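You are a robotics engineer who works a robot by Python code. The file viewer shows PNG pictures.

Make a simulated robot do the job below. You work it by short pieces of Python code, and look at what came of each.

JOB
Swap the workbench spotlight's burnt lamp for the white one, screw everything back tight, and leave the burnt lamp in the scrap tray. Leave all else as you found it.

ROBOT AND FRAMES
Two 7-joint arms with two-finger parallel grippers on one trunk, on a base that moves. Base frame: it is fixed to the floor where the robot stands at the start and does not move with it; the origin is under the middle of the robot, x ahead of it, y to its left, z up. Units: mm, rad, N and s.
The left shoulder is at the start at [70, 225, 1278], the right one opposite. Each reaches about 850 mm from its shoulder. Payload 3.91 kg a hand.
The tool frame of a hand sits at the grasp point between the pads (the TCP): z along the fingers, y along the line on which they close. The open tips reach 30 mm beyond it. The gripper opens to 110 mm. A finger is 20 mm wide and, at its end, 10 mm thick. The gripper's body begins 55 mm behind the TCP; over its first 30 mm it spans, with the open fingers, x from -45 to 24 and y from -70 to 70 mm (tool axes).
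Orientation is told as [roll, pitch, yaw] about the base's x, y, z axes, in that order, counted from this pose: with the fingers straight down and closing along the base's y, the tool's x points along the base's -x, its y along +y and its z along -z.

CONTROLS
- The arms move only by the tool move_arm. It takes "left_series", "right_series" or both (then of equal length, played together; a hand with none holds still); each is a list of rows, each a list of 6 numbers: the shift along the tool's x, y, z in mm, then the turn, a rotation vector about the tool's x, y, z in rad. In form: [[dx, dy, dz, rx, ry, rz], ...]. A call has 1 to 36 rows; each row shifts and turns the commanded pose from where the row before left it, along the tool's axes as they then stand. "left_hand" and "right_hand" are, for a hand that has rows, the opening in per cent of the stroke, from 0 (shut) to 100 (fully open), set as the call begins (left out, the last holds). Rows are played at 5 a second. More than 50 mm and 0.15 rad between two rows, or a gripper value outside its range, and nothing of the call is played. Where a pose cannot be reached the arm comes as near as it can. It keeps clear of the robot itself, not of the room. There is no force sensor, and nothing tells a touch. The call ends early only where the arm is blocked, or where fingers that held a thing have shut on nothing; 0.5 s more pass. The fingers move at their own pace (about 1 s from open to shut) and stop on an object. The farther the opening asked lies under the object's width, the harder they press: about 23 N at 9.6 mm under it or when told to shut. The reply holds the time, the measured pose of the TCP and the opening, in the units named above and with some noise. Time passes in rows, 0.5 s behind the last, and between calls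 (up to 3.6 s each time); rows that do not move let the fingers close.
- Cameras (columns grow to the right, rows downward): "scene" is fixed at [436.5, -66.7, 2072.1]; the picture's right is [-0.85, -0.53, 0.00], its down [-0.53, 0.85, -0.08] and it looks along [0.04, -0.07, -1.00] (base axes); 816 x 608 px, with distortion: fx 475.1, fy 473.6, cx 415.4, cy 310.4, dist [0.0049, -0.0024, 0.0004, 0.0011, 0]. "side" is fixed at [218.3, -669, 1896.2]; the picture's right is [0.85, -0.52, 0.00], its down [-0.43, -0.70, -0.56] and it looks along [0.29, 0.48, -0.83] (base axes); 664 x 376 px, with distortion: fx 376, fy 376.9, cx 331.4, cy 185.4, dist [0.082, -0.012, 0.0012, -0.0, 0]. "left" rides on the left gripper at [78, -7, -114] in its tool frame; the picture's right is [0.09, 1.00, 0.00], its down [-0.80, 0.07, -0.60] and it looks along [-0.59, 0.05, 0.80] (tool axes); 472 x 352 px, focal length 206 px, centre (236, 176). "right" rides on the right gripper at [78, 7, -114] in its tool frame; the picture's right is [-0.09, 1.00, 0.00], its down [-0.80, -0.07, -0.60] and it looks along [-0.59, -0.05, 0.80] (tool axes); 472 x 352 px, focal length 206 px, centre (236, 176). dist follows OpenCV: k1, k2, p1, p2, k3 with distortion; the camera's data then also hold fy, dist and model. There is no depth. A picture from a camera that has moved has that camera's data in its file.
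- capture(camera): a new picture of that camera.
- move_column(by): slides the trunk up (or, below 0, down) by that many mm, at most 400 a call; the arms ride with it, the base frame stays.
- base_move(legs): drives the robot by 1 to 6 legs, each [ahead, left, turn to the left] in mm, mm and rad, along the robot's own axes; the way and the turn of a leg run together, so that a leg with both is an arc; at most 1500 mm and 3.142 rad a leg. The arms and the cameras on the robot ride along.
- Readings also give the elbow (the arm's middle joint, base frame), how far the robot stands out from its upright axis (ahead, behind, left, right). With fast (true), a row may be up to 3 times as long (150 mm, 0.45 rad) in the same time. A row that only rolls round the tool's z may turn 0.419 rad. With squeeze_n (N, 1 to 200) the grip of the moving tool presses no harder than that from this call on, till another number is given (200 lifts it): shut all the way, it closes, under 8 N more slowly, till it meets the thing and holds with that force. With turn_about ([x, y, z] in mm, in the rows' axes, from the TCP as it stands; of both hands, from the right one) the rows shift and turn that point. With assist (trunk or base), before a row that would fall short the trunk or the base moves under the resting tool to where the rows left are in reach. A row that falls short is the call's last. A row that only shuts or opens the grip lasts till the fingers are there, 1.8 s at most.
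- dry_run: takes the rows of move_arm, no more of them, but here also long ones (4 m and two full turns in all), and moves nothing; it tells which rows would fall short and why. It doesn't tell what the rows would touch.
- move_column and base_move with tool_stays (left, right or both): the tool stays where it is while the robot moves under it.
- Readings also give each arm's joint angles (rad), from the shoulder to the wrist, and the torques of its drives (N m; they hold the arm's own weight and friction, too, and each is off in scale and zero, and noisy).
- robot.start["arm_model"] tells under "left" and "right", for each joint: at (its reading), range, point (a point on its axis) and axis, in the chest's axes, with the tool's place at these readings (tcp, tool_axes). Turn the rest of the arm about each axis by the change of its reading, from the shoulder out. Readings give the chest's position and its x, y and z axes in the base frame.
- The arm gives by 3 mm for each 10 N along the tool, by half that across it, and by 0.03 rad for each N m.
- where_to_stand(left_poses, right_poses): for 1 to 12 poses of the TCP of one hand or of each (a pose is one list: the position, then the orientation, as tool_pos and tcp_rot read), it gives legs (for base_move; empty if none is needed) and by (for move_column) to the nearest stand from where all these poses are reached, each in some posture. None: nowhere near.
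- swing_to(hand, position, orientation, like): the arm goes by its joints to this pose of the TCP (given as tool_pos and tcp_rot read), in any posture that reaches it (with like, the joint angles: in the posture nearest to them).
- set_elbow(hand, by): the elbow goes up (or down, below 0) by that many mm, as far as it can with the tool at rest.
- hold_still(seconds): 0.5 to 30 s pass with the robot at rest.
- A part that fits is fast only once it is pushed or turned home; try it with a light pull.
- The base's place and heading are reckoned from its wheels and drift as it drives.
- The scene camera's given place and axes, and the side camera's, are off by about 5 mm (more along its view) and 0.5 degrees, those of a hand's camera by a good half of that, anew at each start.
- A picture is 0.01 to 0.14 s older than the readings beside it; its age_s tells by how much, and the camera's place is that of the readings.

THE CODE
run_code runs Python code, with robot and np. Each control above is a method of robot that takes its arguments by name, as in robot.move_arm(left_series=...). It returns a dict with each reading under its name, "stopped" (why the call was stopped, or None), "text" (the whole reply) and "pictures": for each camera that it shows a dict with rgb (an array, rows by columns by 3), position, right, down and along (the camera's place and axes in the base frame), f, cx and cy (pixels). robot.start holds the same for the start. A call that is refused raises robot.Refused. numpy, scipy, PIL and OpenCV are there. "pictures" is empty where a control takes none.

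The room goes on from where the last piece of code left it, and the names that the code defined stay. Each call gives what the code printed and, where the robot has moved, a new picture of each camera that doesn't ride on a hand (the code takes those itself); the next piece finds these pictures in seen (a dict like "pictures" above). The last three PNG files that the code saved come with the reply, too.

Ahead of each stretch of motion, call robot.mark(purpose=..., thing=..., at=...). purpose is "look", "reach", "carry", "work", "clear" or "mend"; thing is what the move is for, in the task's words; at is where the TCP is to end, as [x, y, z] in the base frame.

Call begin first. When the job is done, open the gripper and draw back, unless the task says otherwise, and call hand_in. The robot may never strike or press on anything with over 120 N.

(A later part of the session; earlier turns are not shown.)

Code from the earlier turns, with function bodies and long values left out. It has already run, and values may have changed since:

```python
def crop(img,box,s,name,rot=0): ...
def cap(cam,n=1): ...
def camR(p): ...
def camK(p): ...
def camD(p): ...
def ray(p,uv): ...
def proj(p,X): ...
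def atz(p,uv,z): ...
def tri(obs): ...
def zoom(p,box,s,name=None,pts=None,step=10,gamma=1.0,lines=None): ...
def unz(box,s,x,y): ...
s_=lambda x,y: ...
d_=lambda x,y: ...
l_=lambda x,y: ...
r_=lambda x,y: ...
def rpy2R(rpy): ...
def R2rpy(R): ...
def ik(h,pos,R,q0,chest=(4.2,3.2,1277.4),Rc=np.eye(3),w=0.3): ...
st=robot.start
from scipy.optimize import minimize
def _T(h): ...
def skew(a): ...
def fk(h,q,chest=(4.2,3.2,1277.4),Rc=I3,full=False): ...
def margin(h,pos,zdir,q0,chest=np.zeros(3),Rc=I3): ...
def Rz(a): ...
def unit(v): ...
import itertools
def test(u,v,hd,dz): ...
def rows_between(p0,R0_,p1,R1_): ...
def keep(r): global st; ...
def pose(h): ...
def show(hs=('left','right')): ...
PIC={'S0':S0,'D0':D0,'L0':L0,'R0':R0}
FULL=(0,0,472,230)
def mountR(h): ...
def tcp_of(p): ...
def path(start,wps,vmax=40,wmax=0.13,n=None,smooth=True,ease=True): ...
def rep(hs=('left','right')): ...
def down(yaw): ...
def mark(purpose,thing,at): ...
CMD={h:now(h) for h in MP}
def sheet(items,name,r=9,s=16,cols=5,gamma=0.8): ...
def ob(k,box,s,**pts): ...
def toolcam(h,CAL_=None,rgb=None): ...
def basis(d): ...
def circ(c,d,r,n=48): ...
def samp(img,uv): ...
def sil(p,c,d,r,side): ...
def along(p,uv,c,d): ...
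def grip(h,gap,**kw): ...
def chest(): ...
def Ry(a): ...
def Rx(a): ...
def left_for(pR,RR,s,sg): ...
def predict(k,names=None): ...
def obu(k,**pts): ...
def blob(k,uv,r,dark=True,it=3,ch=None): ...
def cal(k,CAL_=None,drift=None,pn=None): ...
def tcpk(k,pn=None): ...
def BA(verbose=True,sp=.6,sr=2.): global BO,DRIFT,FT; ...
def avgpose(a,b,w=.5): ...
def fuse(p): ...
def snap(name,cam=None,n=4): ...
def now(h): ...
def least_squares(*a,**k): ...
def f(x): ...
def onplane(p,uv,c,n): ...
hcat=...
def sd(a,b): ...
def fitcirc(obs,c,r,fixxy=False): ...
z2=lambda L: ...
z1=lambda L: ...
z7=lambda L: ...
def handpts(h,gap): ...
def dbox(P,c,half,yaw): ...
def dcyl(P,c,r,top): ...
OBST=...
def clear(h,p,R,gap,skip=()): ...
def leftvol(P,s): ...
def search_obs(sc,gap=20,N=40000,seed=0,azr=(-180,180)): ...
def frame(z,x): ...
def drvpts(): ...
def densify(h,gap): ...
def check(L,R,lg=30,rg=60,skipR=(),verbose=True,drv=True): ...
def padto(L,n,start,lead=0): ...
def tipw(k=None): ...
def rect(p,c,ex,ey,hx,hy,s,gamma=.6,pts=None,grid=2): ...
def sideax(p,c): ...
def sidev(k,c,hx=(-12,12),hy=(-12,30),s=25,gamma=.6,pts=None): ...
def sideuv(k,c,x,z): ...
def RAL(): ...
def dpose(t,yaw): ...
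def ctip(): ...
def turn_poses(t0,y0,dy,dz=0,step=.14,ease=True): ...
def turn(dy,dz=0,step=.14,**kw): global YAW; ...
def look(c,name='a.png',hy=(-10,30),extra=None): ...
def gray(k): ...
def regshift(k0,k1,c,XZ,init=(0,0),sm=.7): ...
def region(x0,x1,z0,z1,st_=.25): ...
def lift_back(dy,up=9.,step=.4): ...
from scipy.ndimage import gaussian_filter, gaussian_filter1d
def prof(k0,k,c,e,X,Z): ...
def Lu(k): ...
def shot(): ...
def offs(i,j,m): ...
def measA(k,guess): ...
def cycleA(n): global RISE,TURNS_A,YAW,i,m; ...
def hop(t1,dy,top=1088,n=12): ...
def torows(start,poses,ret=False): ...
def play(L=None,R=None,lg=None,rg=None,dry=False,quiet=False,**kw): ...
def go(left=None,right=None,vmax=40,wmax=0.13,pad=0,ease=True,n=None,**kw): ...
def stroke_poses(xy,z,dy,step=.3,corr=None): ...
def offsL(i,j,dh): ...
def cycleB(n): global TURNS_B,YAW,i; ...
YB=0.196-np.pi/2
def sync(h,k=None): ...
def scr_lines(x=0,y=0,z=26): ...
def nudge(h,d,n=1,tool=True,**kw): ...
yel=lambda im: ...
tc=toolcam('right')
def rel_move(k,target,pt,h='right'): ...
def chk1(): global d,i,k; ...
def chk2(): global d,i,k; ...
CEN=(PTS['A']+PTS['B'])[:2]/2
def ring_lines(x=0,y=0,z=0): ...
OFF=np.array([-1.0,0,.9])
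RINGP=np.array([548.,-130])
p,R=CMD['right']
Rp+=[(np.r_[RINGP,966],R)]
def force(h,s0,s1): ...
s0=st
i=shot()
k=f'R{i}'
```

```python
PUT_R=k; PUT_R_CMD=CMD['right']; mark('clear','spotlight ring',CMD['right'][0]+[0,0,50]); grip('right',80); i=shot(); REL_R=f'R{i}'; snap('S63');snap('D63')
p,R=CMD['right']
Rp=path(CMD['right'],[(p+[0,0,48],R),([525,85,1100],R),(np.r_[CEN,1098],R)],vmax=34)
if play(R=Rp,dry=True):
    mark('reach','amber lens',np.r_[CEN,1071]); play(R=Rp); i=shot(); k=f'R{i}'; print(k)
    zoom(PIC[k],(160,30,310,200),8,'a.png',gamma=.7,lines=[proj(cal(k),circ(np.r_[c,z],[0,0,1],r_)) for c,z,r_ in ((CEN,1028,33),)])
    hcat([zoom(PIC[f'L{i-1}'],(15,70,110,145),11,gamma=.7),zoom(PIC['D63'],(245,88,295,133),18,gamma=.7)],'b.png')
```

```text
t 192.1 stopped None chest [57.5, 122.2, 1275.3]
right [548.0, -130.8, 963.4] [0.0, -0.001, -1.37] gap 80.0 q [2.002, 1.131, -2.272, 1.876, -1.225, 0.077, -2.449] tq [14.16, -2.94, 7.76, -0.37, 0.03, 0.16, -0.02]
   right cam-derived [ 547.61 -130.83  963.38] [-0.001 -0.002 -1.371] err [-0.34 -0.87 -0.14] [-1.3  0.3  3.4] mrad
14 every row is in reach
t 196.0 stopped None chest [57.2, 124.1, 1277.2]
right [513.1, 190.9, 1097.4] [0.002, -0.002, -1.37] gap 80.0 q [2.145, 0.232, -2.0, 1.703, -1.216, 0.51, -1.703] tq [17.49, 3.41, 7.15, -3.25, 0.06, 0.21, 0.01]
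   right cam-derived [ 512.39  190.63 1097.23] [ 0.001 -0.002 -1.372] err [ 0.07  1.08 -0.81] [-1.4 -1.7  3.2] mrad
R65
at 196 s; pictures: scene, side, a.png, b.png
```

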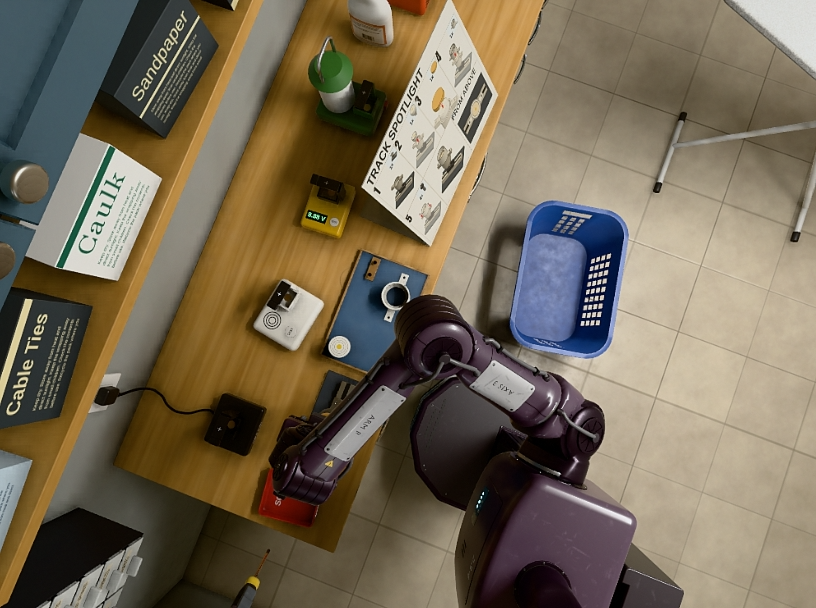

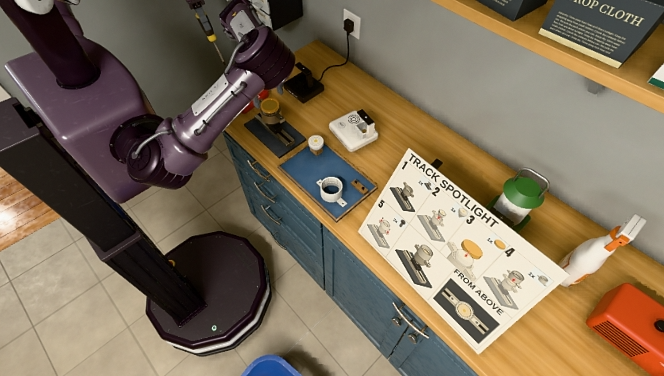

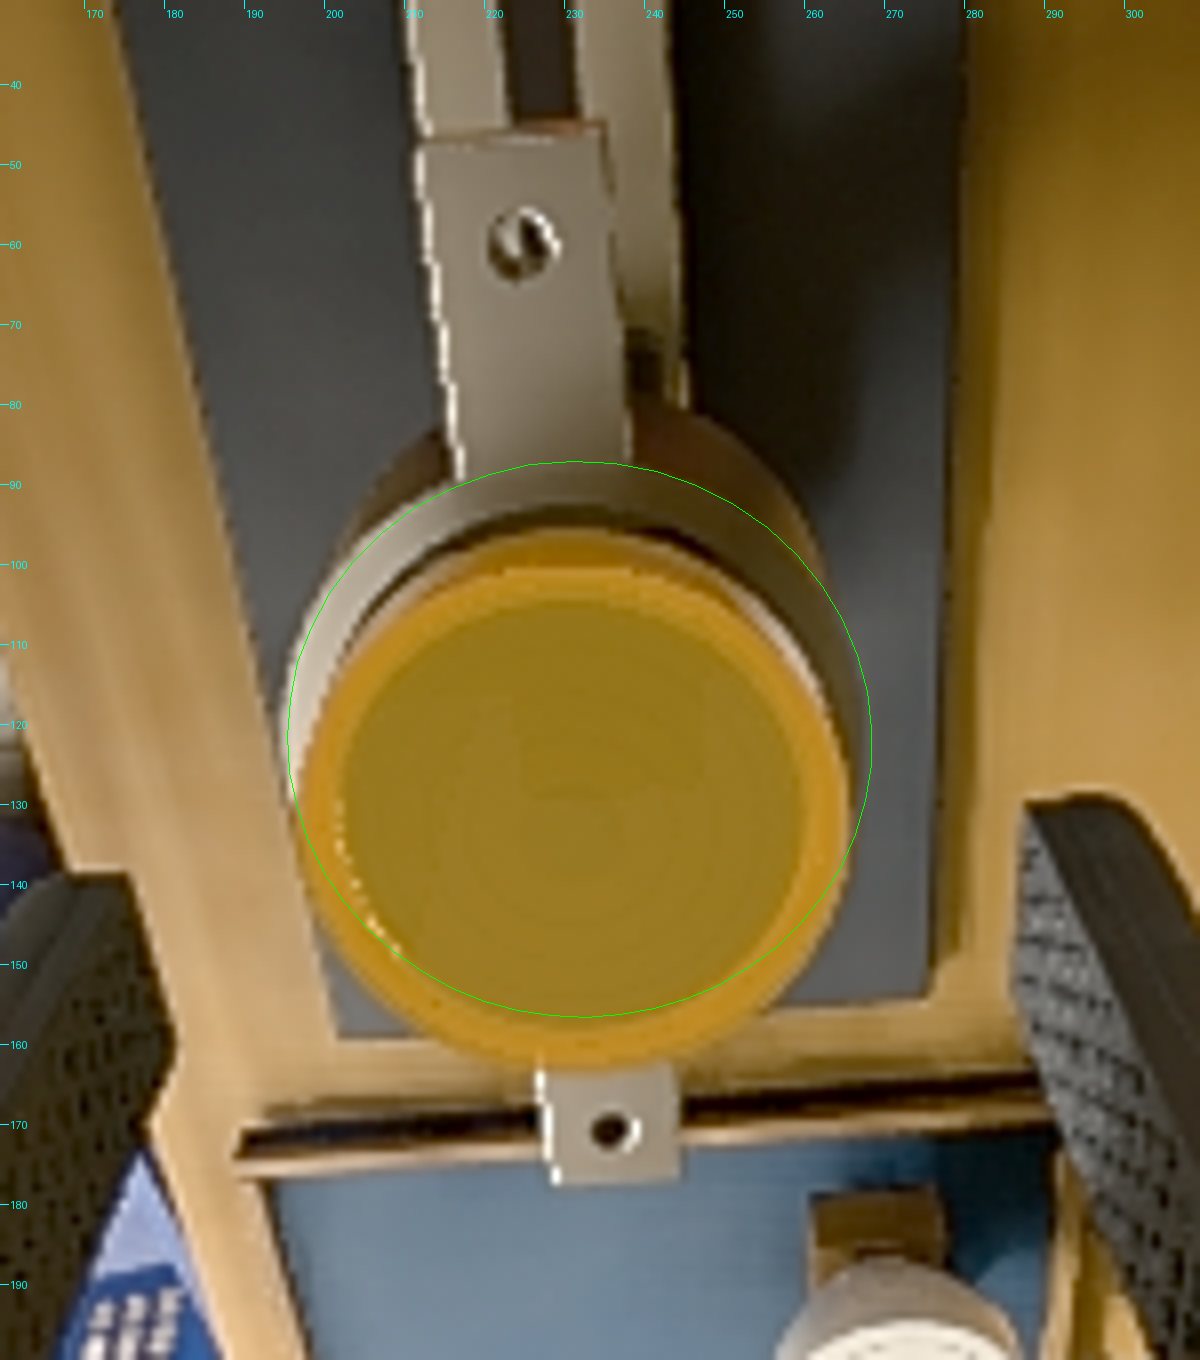

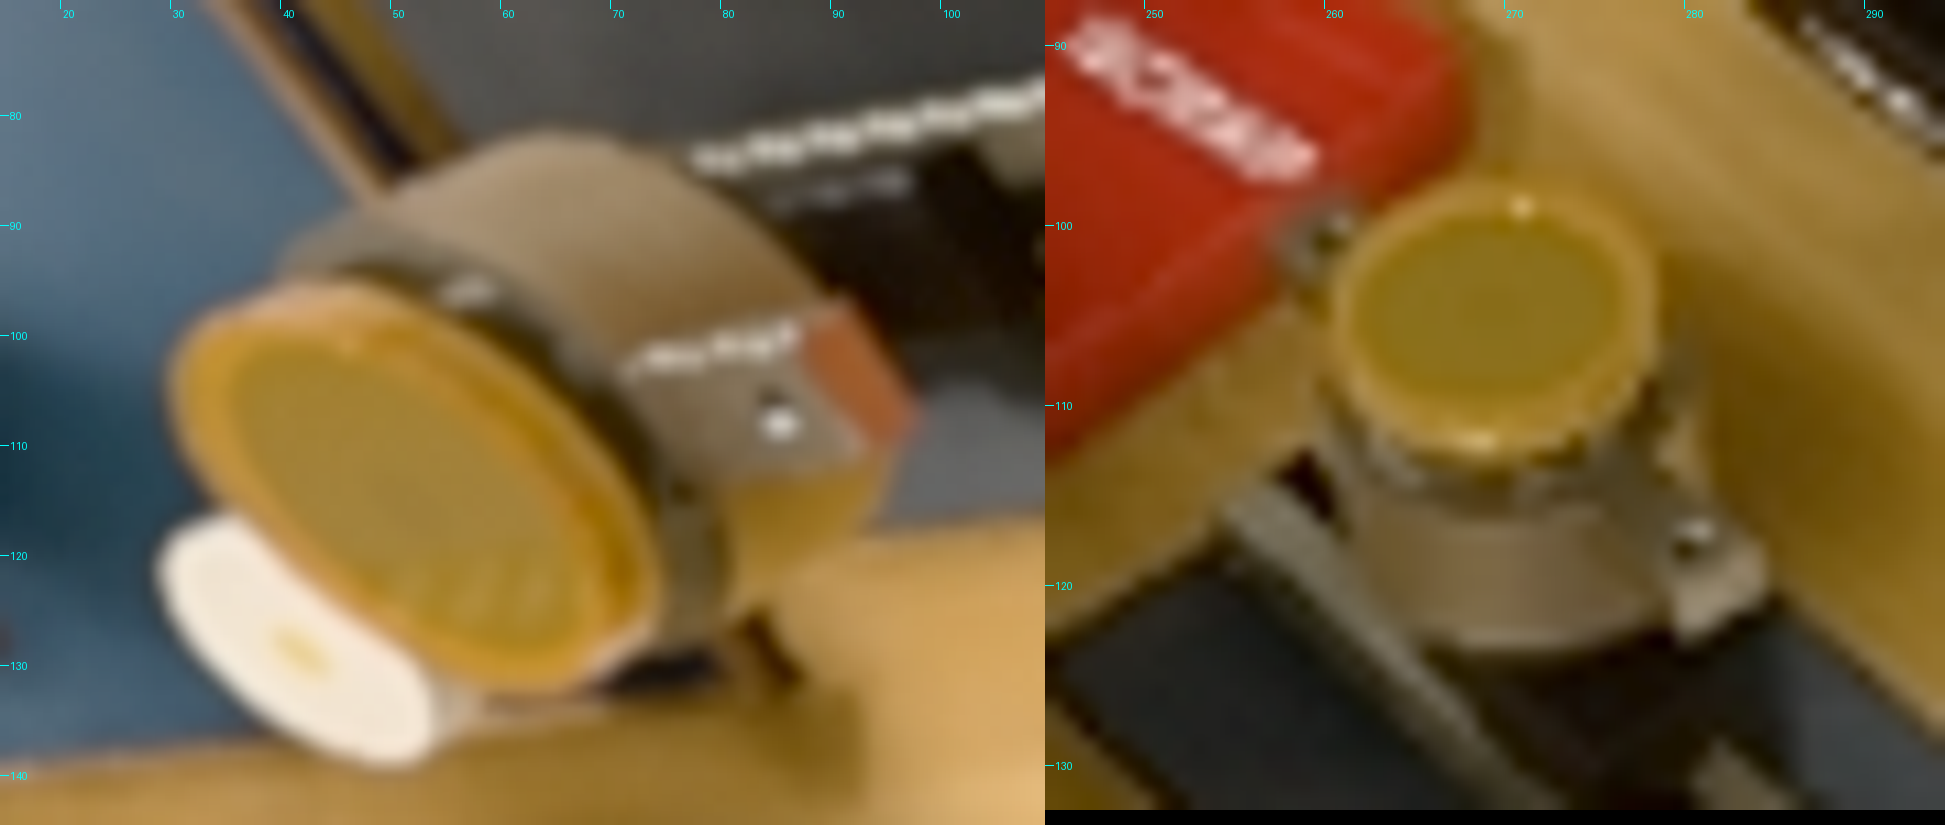

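```python
z_=lambda L,kk='R65':[(kk,unz((160,30),8,*a)) for a in L]
hb,ha=[atz(cal('R65'),uv,1028) for _,uv in z_([(523,244),(617,1131)])]; print(hb,ha,(hb+ha)/2,np.linalg.norm(hb-ha),np.arctan2(*(hb-ha)[1::-1])-np.pi/2)
c65=(hb+ha)/2
top=z_([(575,565),(440,600),(345,690),(303,820),(340,950),(440,1040),(580,1071),(720,1035),(820,940),(852,810),(815,690),(710,595)])
bot=z_([(575,529),(470,552),(390,605),(340,675),(680,548),(760,600),(810,660)])
inn=z_([(575,599),(343,800),(803,800),(580,1020)])
print('top',fitcirc(top,[*c65[:2],1048],28,True),'bot',fitcirc(bot,[*c65[:2],1040],28,True),'inner',fitcirc(inn,[*c65[:2],1040],24,True))
zl=lambda L:[('L64',unz((15,70),11,*a)) for a in L]
ltop=zl([(167,380),(190,325),(190,470),(270,570),(400,655),(520,690),(585,670)]); lbot=zl([(330,284),(430,315),(540,400),(630,510),(662,600)])
print('top2',fitcirc(top+ltop,[*CEN,1048],28),'bot2',fitcirc(bot+lbot,[*CEN,1040],28))
print('housing inner',fitcirc(z_([(575,505),(470,528),(380,595),(345,645),(690,527),(770,585)]),[*c65[:2],1028],28,True))
for zz in (1038,1040,1042): print(zz,[round(float(np.linalg.norm((atz(cal('R65'),uv,zz)-c65)[:2])),1) for _,uv in bot])
for zz in (1046,1048,1050): print(zz,[round(float(np.linalg.norm((atz(cal('R65'),uv,zz)-c65)[:2])),1) for _,uv in top])
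```

```text
[ 501.336  241.081 1028.   ] [ 522.557  139.907 1028.   ] [ 511.947  190.494 1028.   ] 103.37522812015473 0.20674984806071817
top (array([ 512.  ,  190.5 , 1049.32,   28.12]), np.float64(0.27)) bot (array([ 511.98,  190.5 , 1037.52,   28.08]), np.float64(0.21)) inner (array([ 511.93,  190.49, 1045.19,   23.88]), np.float64(0.19))
top2 (array([ 512.34,  190.6 , 1049.39,   28.2 ]), np.float64(0.46)) bot2 (array([ 512.91,  190.  , 1037.19,   28.61]), np.float64(0.54))
housing inner (array([ 511.97,  190.5 , 1029.96,   28.43]), np.float64(0.19))
1038 [28.2, 28.0, 27.9, 27.8, 28.4, 28.3, 28.5]
1040 [28.8, 28.4, 28.2, 27.9, 28.9, 28.7, 28.7]
1042 [29.3, 28.9, 28.5, 28.0, 29.4, 29.1, 28.9]
1046 [27.2, 27.0, 27.2, 28.4, 29.6, 30.3, 30.1, 29.9, 29.6, 28.8, 28.2, 27.7]
1048 [27.8, 27.5, 27.3, 28.0, 28.8, 29.1, 28.8, 28.8, 28.8, 28.5, 28.4, 28.2]
1050 [28.4, 28.0, 27.5, 27.7, 27.9, 27.9, 27.5, 27.7, 28.1, 28.3, 28.6, 28.7]
at 196 s; pictures: none, as the robot has not moved
```

```python
LENS_HOVER=k
d=rel_move(k,np.r_[c65[:2],1044],[0,0,25]); print(d)
p,R=CMD['right']; play(R=[(p+d*[a,a,b],R) for a,b in ((.6,.25),(1,.7),(1,1))],rg=68)
i=shot(); k=f'R{i}'; print(k)
def lens_lines(x=0,y=0,z=19.7): return [proj(tc,circ([x,y,z+dz],[0,0,1],28.1)) for dz in (0,12)]
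zoom(PIC[k],(160,35,310,200),7,'a.png',gamma=.7,lines=lens_lines())
```

```text
[ -0.491  -0.098 -28.227]
t 197.0 stopped None chest [57.3, 124.2, 1277.2]
right [510.8, 189.4, 1069.7] [-0.004, 0.004, -1.371] gap 68.0 q [2.089, 0.237, -2.019, 1.721, -1.178, 0.452, -1.686] tq [18.22, 2.04, 7.03, -3.51, 0.0, 0.26, -0.06]
   right cam-derived [ 510.56  188.96 1069.04] [-0.004  0.004 -1.371] err [-1.28 -0.49 -0.8 ] [3.7 4.8 3.4] mrad
R66
at 197 s; pictures: scene, side, a.png
```

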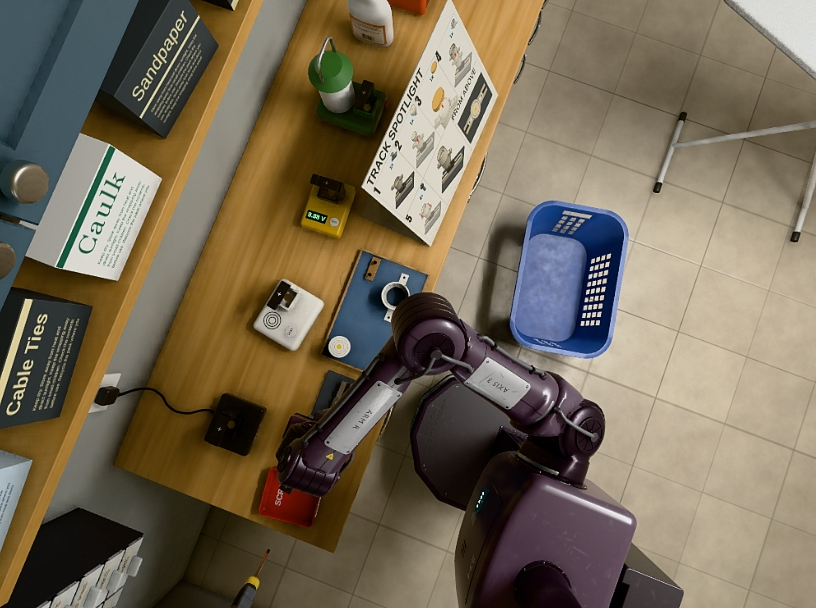

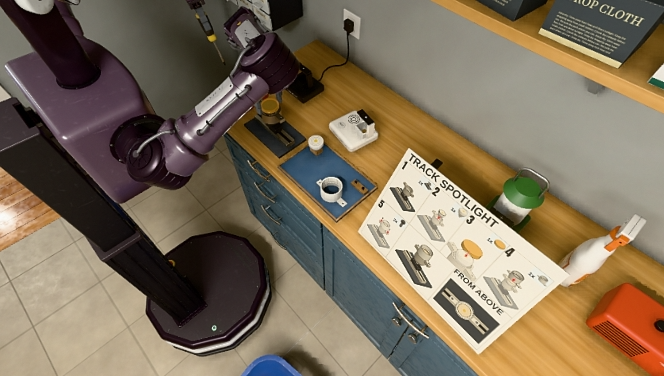

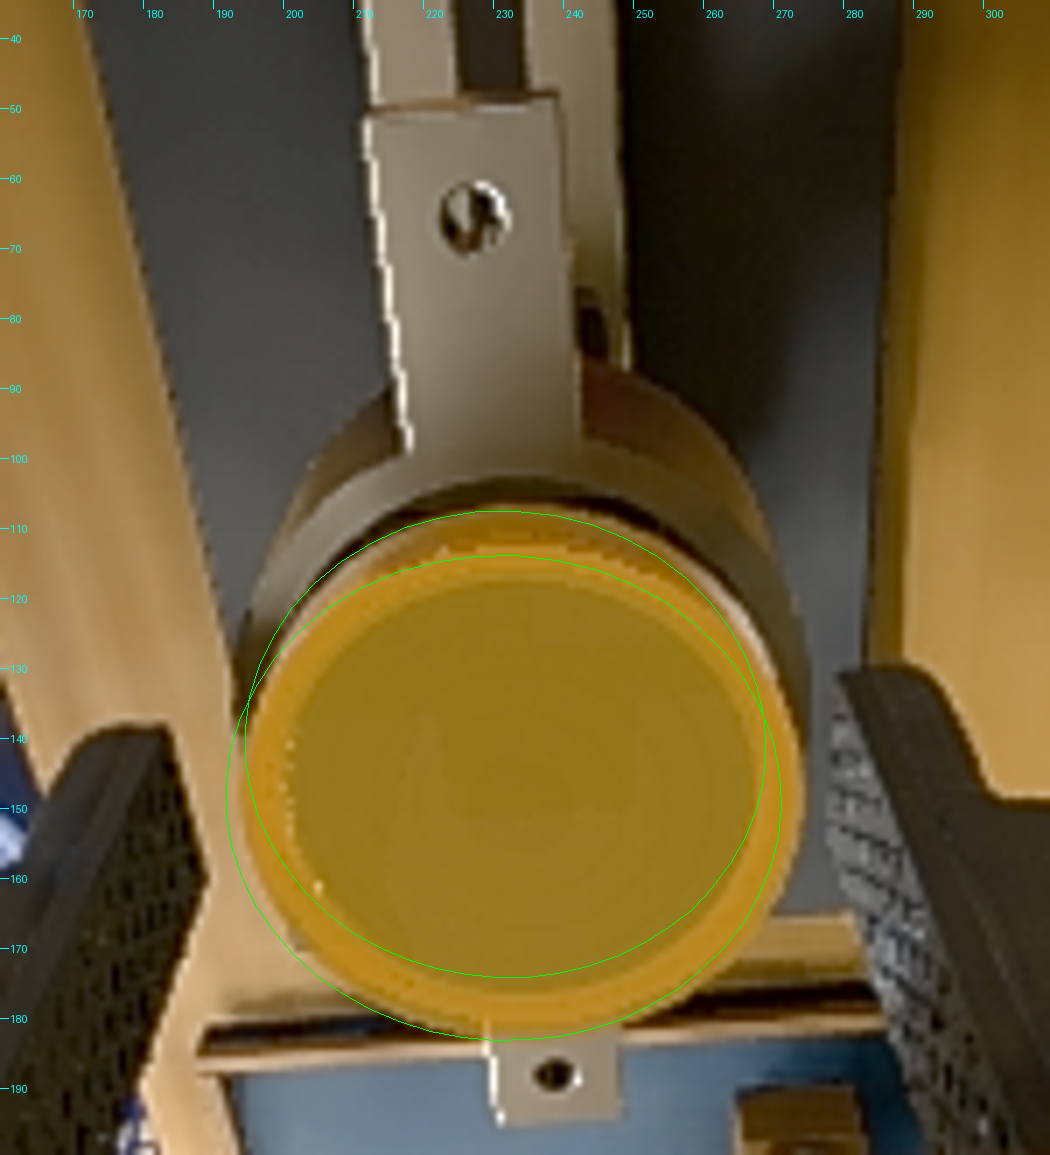

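```python
def edgefit(k,circles,p=None,init=(0,0),rng_=2.5,ch=None,verbose=False):
    """xy shift (frame of p) of a set of level circles [(c,r,a0,a1)] that best lies on image edges"""
    p=p or tc; im=PIC[k]['rgb'].astype(float); chs=[gaussian_filter(np.log(im[...,j]+20),.7) for j in range(3)]
    def score(d):
        s=0
        for c,r_,a0,a1 in circles:
            t=np.radians(np.arange(a0,a1,3)); n=np.c_[np.cos(t),np.sin(t),0*t]; c=np.array(c,float)+[d[0],d[1],0]
            a=proj(p,c+n*(r_+.5)); b=proj(p,c+n*(r_-.5)); s+=np.sqrt(np.sqrt(sum((samp(g,a)-samp(g,b))**2 for g in chs))).sum()
        return -s
    g=np.arange(-rng_,rng_+.01,.5); b=min((score(np.array(init)+d),tuple(np.array(init)+d)) for d in itertools.product(g,g))[1]
    return minimize(score,b,method='Nelder-Mead',options=dict(xatol=.02,fatol=1e-3,initial_simplex=np.array(b)+np.array([[0,0],[.3,0],[0,.3]]))).x
LENS=[([0,0,19.7],28.1,0,360),([0,0,31.7],28.1,-60,60)]
print(edgefit(k,LENS))
nudge('right',[.5,2.0,0],quiet=True); i=shot(); k=f'R{i}'; e=edgefit(k,LENS); print(e)
if abs(e[1])<.8:
    grip('right',0,squeeze_n=15); i=shot(); GRIP_LE=k=f'R{i}'; GLE_CMD=CMD['right']; print(edgefit(k,LENS))
    p,R=CMD['right']; mark('carry','amber lens',[521,-2,954])
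    s0=st; play(R=[(p+[0,0,z],R) for z in (1.5,4)]); print(force('right',s0,st)); i=shot(); k=f'R{i}'
    hcat([zoom(PIC[j],(170,35,300,200),6,gamma=.7,lines=lens_lines()) for j in (GRIP_LE,k)],'a.png')
```

```text
[0.568 1.956]
[ 0.85  -0.067]
t 198.8 stopped None chest [57.0, 124.3, 1277.2]
right [512.2, 189.5, 1069.8] [-0.003, 0.002, -1.371] gap 56.4 q [2.089, 0.234, -2.021, 1.71, -1.178, 0.456, -1.693] tq [17.71, 2.75, 7.04, -3.22, -0.09, 0.01, 0.02]
   right cam-derived [ 512.21  189.39 1069.72] [-0.003  0.002 -1.371] err [-1.49 -0.94 -0.12] [1.8 3.9 3.7] mrad
[0.196 0.337]
t 199.5 stopped None chest [57.2, 124.2, 1277.2]
right [512.9, 189.2, 1073.7] [-0.003, 0.002, -1.371] gap 56.4 q [2.096, 0.234, -2.018, 1.71, -1.185, 0.463, -1.693] tq [17.62, 2.49, 7.34, -3.21, -0.05, 0.28, -0.1]
   right cam-derived [ 512.86  188.86 1073.18] [-0.003  0.001 -1.371] err [-0.85 -1.47 -0.66] [1.  3.6 3.8] mrad
[ 1.277 -0.067 -0.696]
at 200 s; pictures: scene, side, a.png
```

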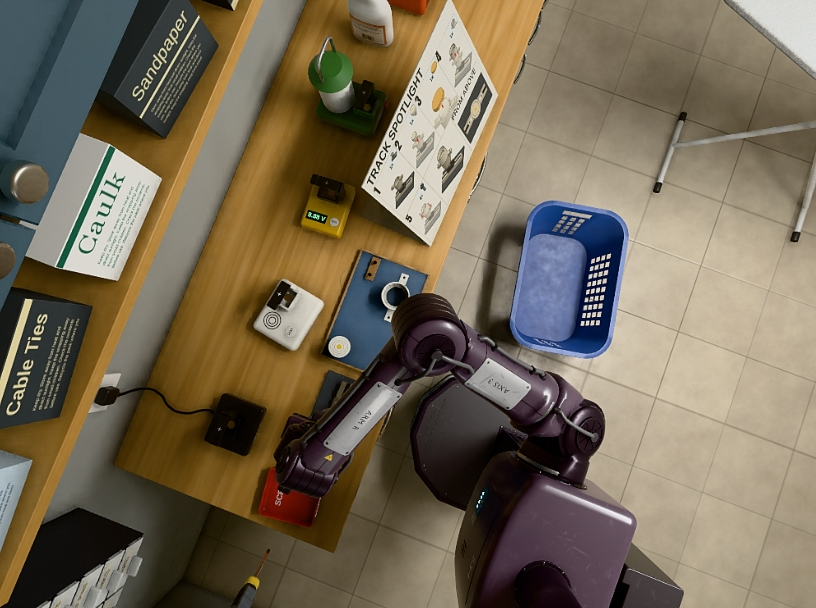

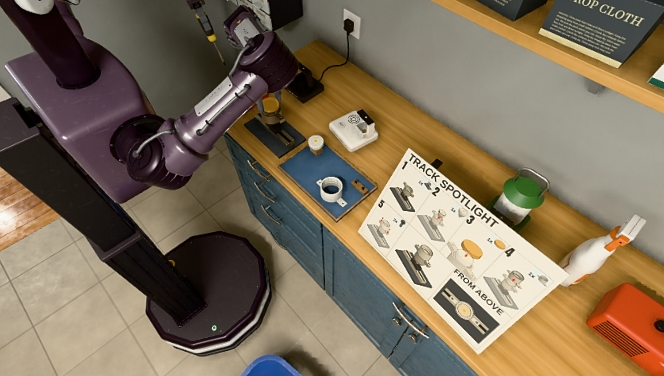

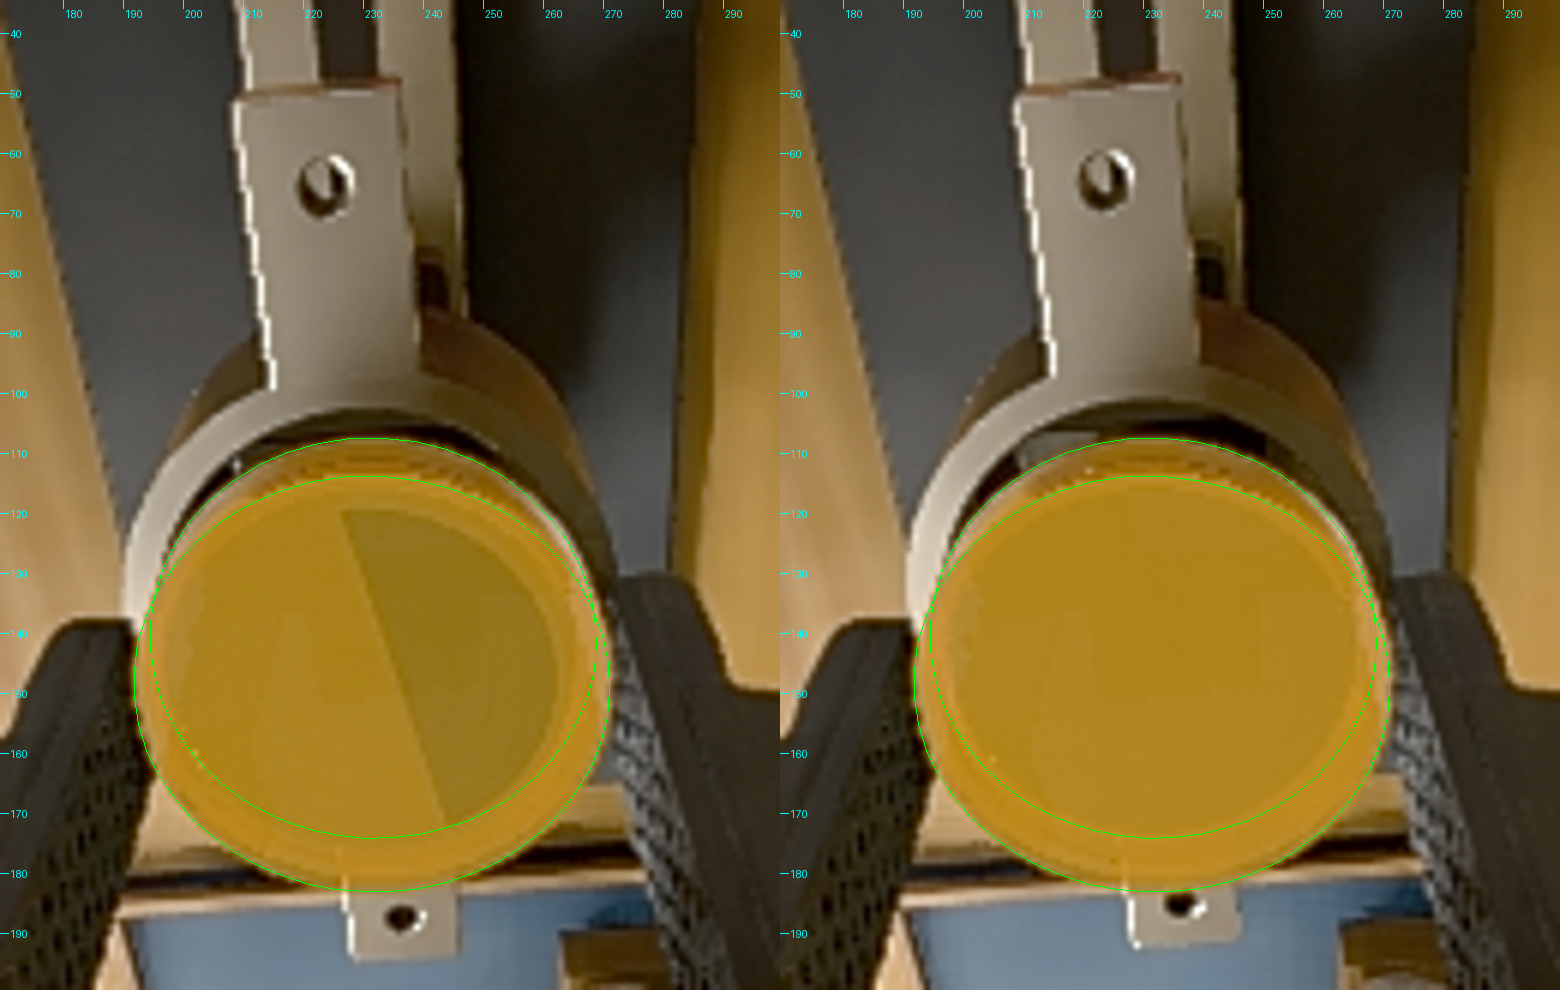

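```python
import inspect
print(CMD)
rep()
```

```text
{'right': (array([ 513.701,  190.328, 1073.834]), array([[-0.195,  0.981,  0.   ],
       [ 0.981,  0.195, -0.   ],
       [-0.   ,  0.   , -1.   ]])), 'left': (array([ 454.997,  509.993, 1180.   ]), array([[-0.988,  0.098,  0.117],
       [ 0.074,  0.978, -0.195],
       [-0.133, -0.184, -0.974]]))}
t 199.5 stopped None chest [57.2, 124.2, 1277.2]
left [456.2, 510.1, 1182.3] [-0.184, -0.131, -0.076] gap 29.5 q [2.637, 0.967, -2.435, 1.82, -1.309, 0.649, 2.025] tq [12.9, -7.07, 7.61, -4.14, 0.35, 0.12, 0.02]
right [512.9, 189.2, 1073.7] [-0.003, 0.002, -1.371] gap 56.4 q [2.096, 0.234, -2.018, 1.71, -1.185, 0.463, -1.693] tq [17.62, 2.49, 7.34, -3.21, -0.05, 0.28, -0.1]
   left cam-derived [ 455.95  509.36 1182.26] [-0.185 -0.131 -0.076] err [ 0.95 -0.63  2.26] [ 2.3  2.9 -1.3] mrad
   right cam-derived [ 512.86  188.86 1073.18] [-0.003  0.001 -1.371] err [-0.85 -1.47 -0.66] [1.  3.6 3.8] mrad
at 200 s; pictures: none, as the robot has not moved
```

```python
snap('S70');snap('D70')
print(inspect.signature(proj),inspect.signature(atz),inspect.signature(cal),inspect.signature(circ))
pts=[(521,-2,922.6),(548,-130,922.6),(591.6,39.3,975.3),(500,392,922),(512.3,189.6,1028)]
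S=cal('S70');D_=cal('D70')
uv=np.array([proj(S,np.array(p)) for p in pts]).reshape(-1,2);print(uv)
zoom(PIC['S70'],(200,200,480,460),4,'a.png',pts=uv,step=20)
uv=np.array([proj(D_,np.array(p)) for p in pts]).reshape(-1,2);print(uv)
zoom(PIC['D70'],(160,60,440,260),4,'b.png',pts=uv,step=20)
i=shot();print(i)
hcat([zoom(PIC[f'R{i}'],FULL,2,step=50),zoom(PIC[f'L{i}'],FULL,2,step=50)],'c.png')
```

```text
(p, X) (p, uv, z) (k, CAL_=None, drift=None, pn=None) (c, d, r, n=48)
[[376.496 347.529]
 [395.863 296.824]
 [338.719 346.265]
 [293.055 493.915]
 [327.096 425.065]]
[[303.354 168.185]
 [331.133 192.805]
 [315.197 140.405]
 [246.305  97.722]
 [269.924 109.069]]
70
at 200 s; pictures: a.png, b.png, c.png
```

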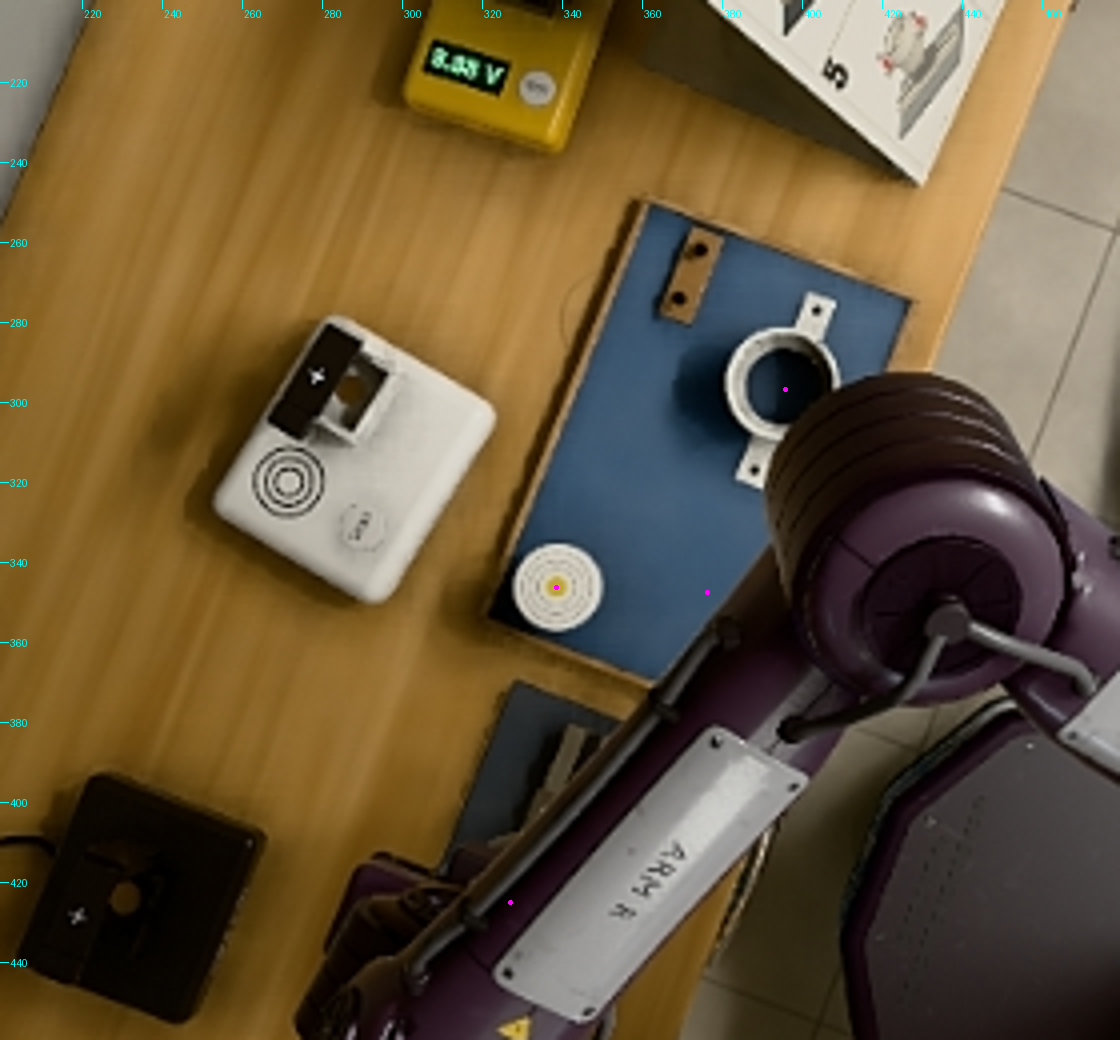

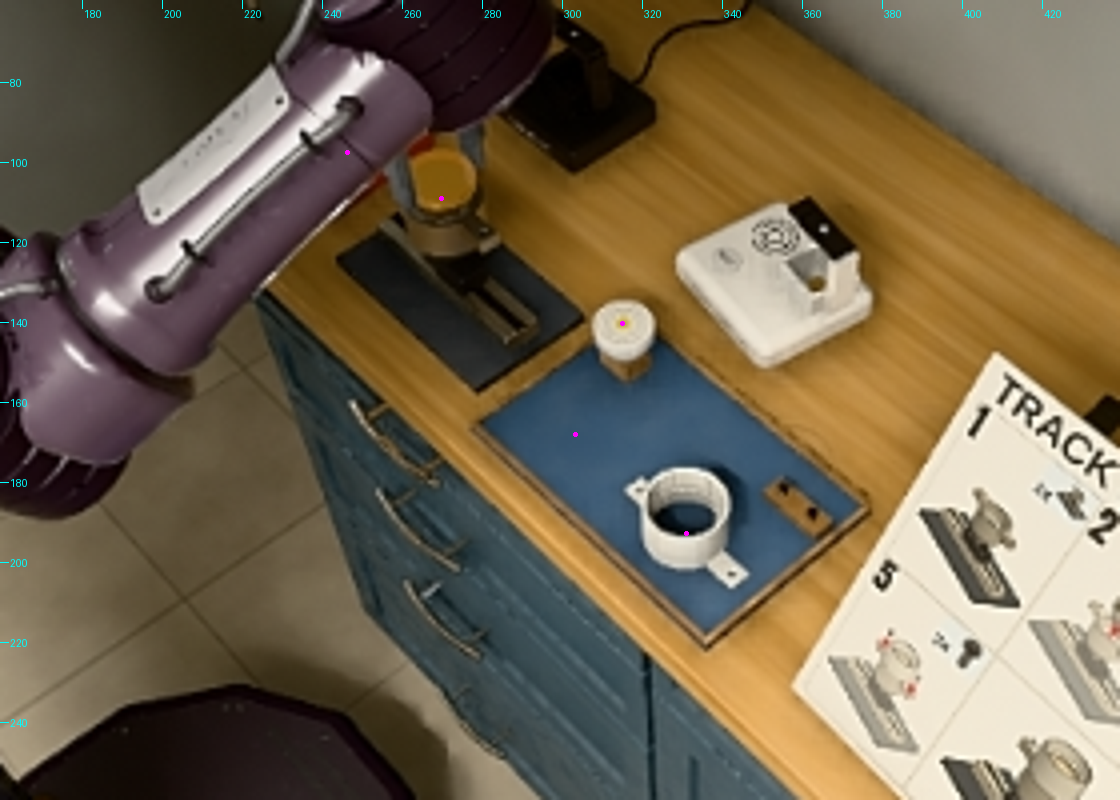

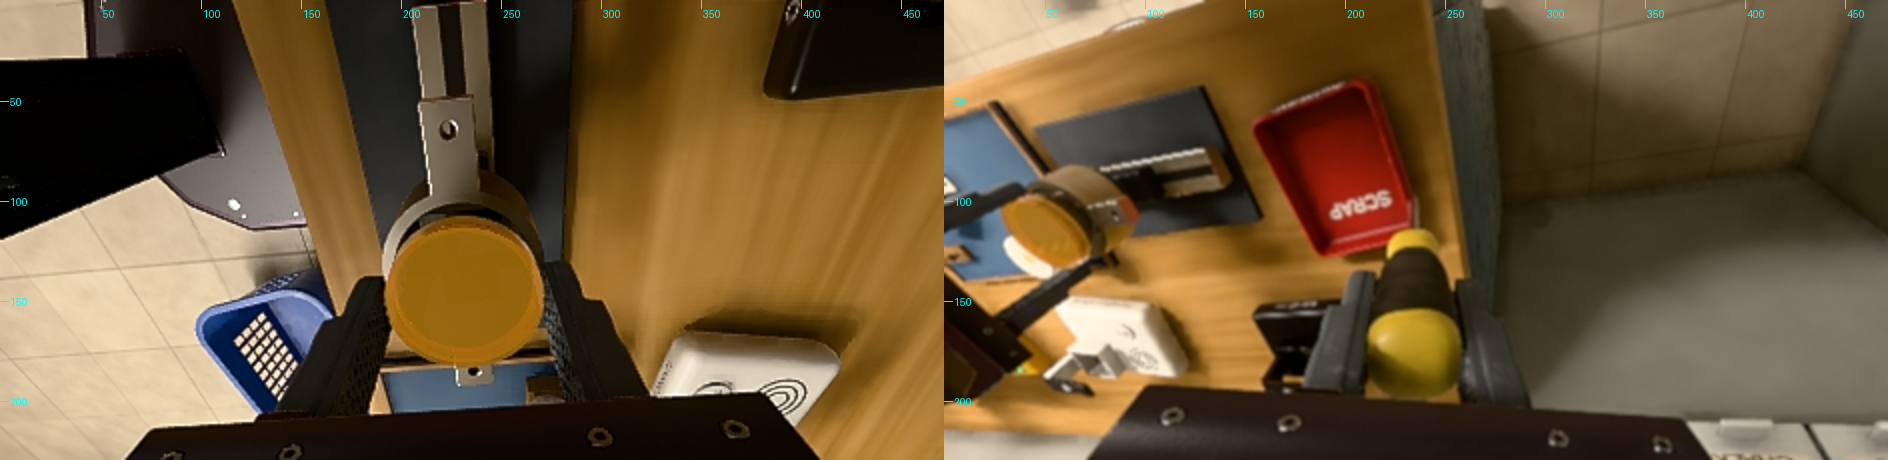

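```python
print(OBST.keys())
LENSP=np.array([519.,-6.])
Rb=down(YB); p0=CMD['right'][0]
wps=[(p0+[0,0,28],Rb),(np.array([517,70,1096.]),Rb),(np.array([519.5,-5,1015.]),Rb),(np.array([519.5,-5,962.]),Rb)]
P_=path(CMD['right'],wps,vmax=24)
for p,R in P_: print(p.round(1),clear('right',p,R,57))
print(clear('right',np.array([519.5,-5,954.5]),Rb,72))
play(R=P_,dry=True)
```

```text
dict_keys(['bench', 'alarm', 'alarmpost', 'charger', 'chpost', 'card', 'white', 'spot', 'ears', 'tray'])
[ 513.7  190.3 1082.1] (-5.360835802898791, 'spot')
[ 513.8  186.8 1096.1] (-4.859918722856264, 'spot')
[ 514.3  168.7 1100.8] (-0.21279325271029847, 'spot')
[ 514.9  145.1 1099.6] (6.81726936436327, 'spot')
[ 515.6  121.5 1098.5] (26.27533833439837, 'spot')
[ 516.2   98.  1097.4] (37.61470780629575, 'ears')
[ 516.9   75.2 1094.4] (50.57311766746619, 'ears')
[ 517.4   56.9 1081.9] (61.49487277501028, 'ears')
[ 518.    40.9 1064.5] (58.079684437219434, 'white')
[ 518.5   24.8 1047.2] (41.78318961118453, 'white')
[ 519.     8.8 1029.9] (26.344094858385773, 'white')
[ 519.4   -3.  1010.8] (18.54030753312799, 'white')
[519.5  -5.  988. ] (19.25762142212308, 'white')
[519.5  -5.  970.3] (13.270946167142256, 'bench')
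[519.5  -5.  962. ] (5.0, 'bench')
(-2.5, 'bench')
15 every row is in reach
at 200 s; pictures: scene, side
```

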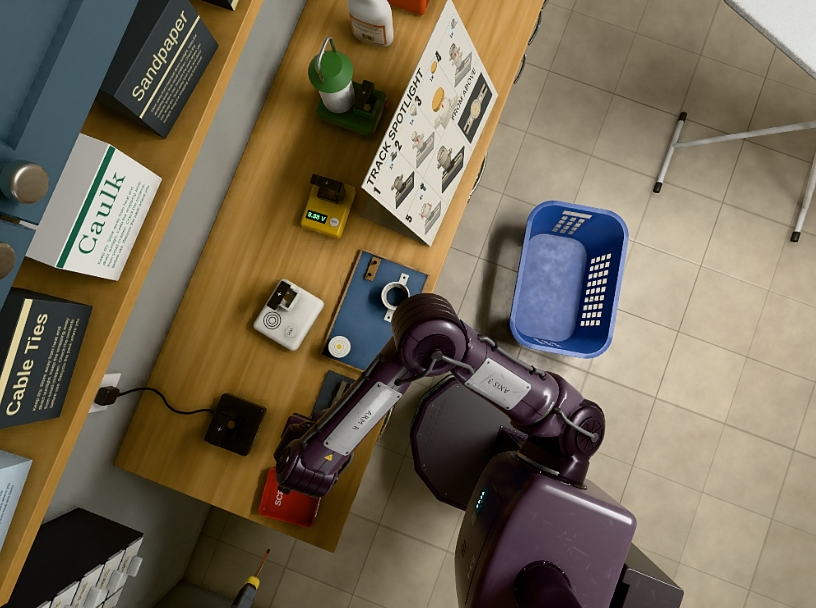

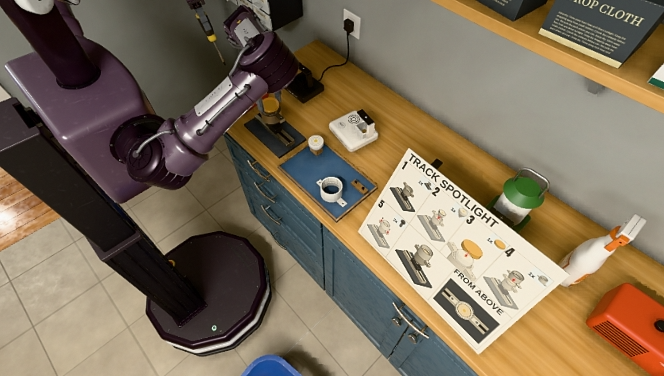

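```python
mark('carry','amber lens',(519,-6,954.5))
wps=[(p0+[0,0,33],Rb),(np.array([517,70,1096.]),Rb),(np.array([519.5,-5,1015.]),Rb),(np.array([519.5,-5,966.]),Rb)]
P_=path(CMD['right'],wps,vmax=22)
print([p.round(1).tolist() for p,R in P_[:4]])
play(R=P_)
i=shot();snap(f'S{i}');snap(f'D{i}');print(i)
hcat([zoom(PIC[f'S{i}'],(290,385,370,465),9),zoom(PIC[f'D{i}'],(240,80,330,190),7)],'a.png')
zoom(PIC[f'L{i}'],(0,60,130,170),8,'b.png')
zoom(PIC[f'R{i}'],FULL,3,'c.png',step=50)
```

```text
[[513.7, 190.3, 1081.0], [513.7, 189.8, 1095.9], [514.0, 179.5, 1105.3], [514.5, 159.6, 1104.1]]
t 203.9 stopped None chest [56.5, 123.1, 1276.5]
right [519.0, -5.8, 966.7] [0.003, 0.003, -1.369] gap 56.4 q [1.953, 0.819, -2.206, 1.984, -1.145, 0.099, -2.04] tq [15.34, -1.55, 7.41, -0.71, -0.06, 0.21, 0.01]
   right cam-derived [519.37  -5.66 967.13] [ 0.002  0.004 -1.371] err [-0.09 -0.64  1.15] [ 4.2 -0.8  4.1] mrad
71
at 204 s; pictures: scene, side, a.png, b.png, c.png
```

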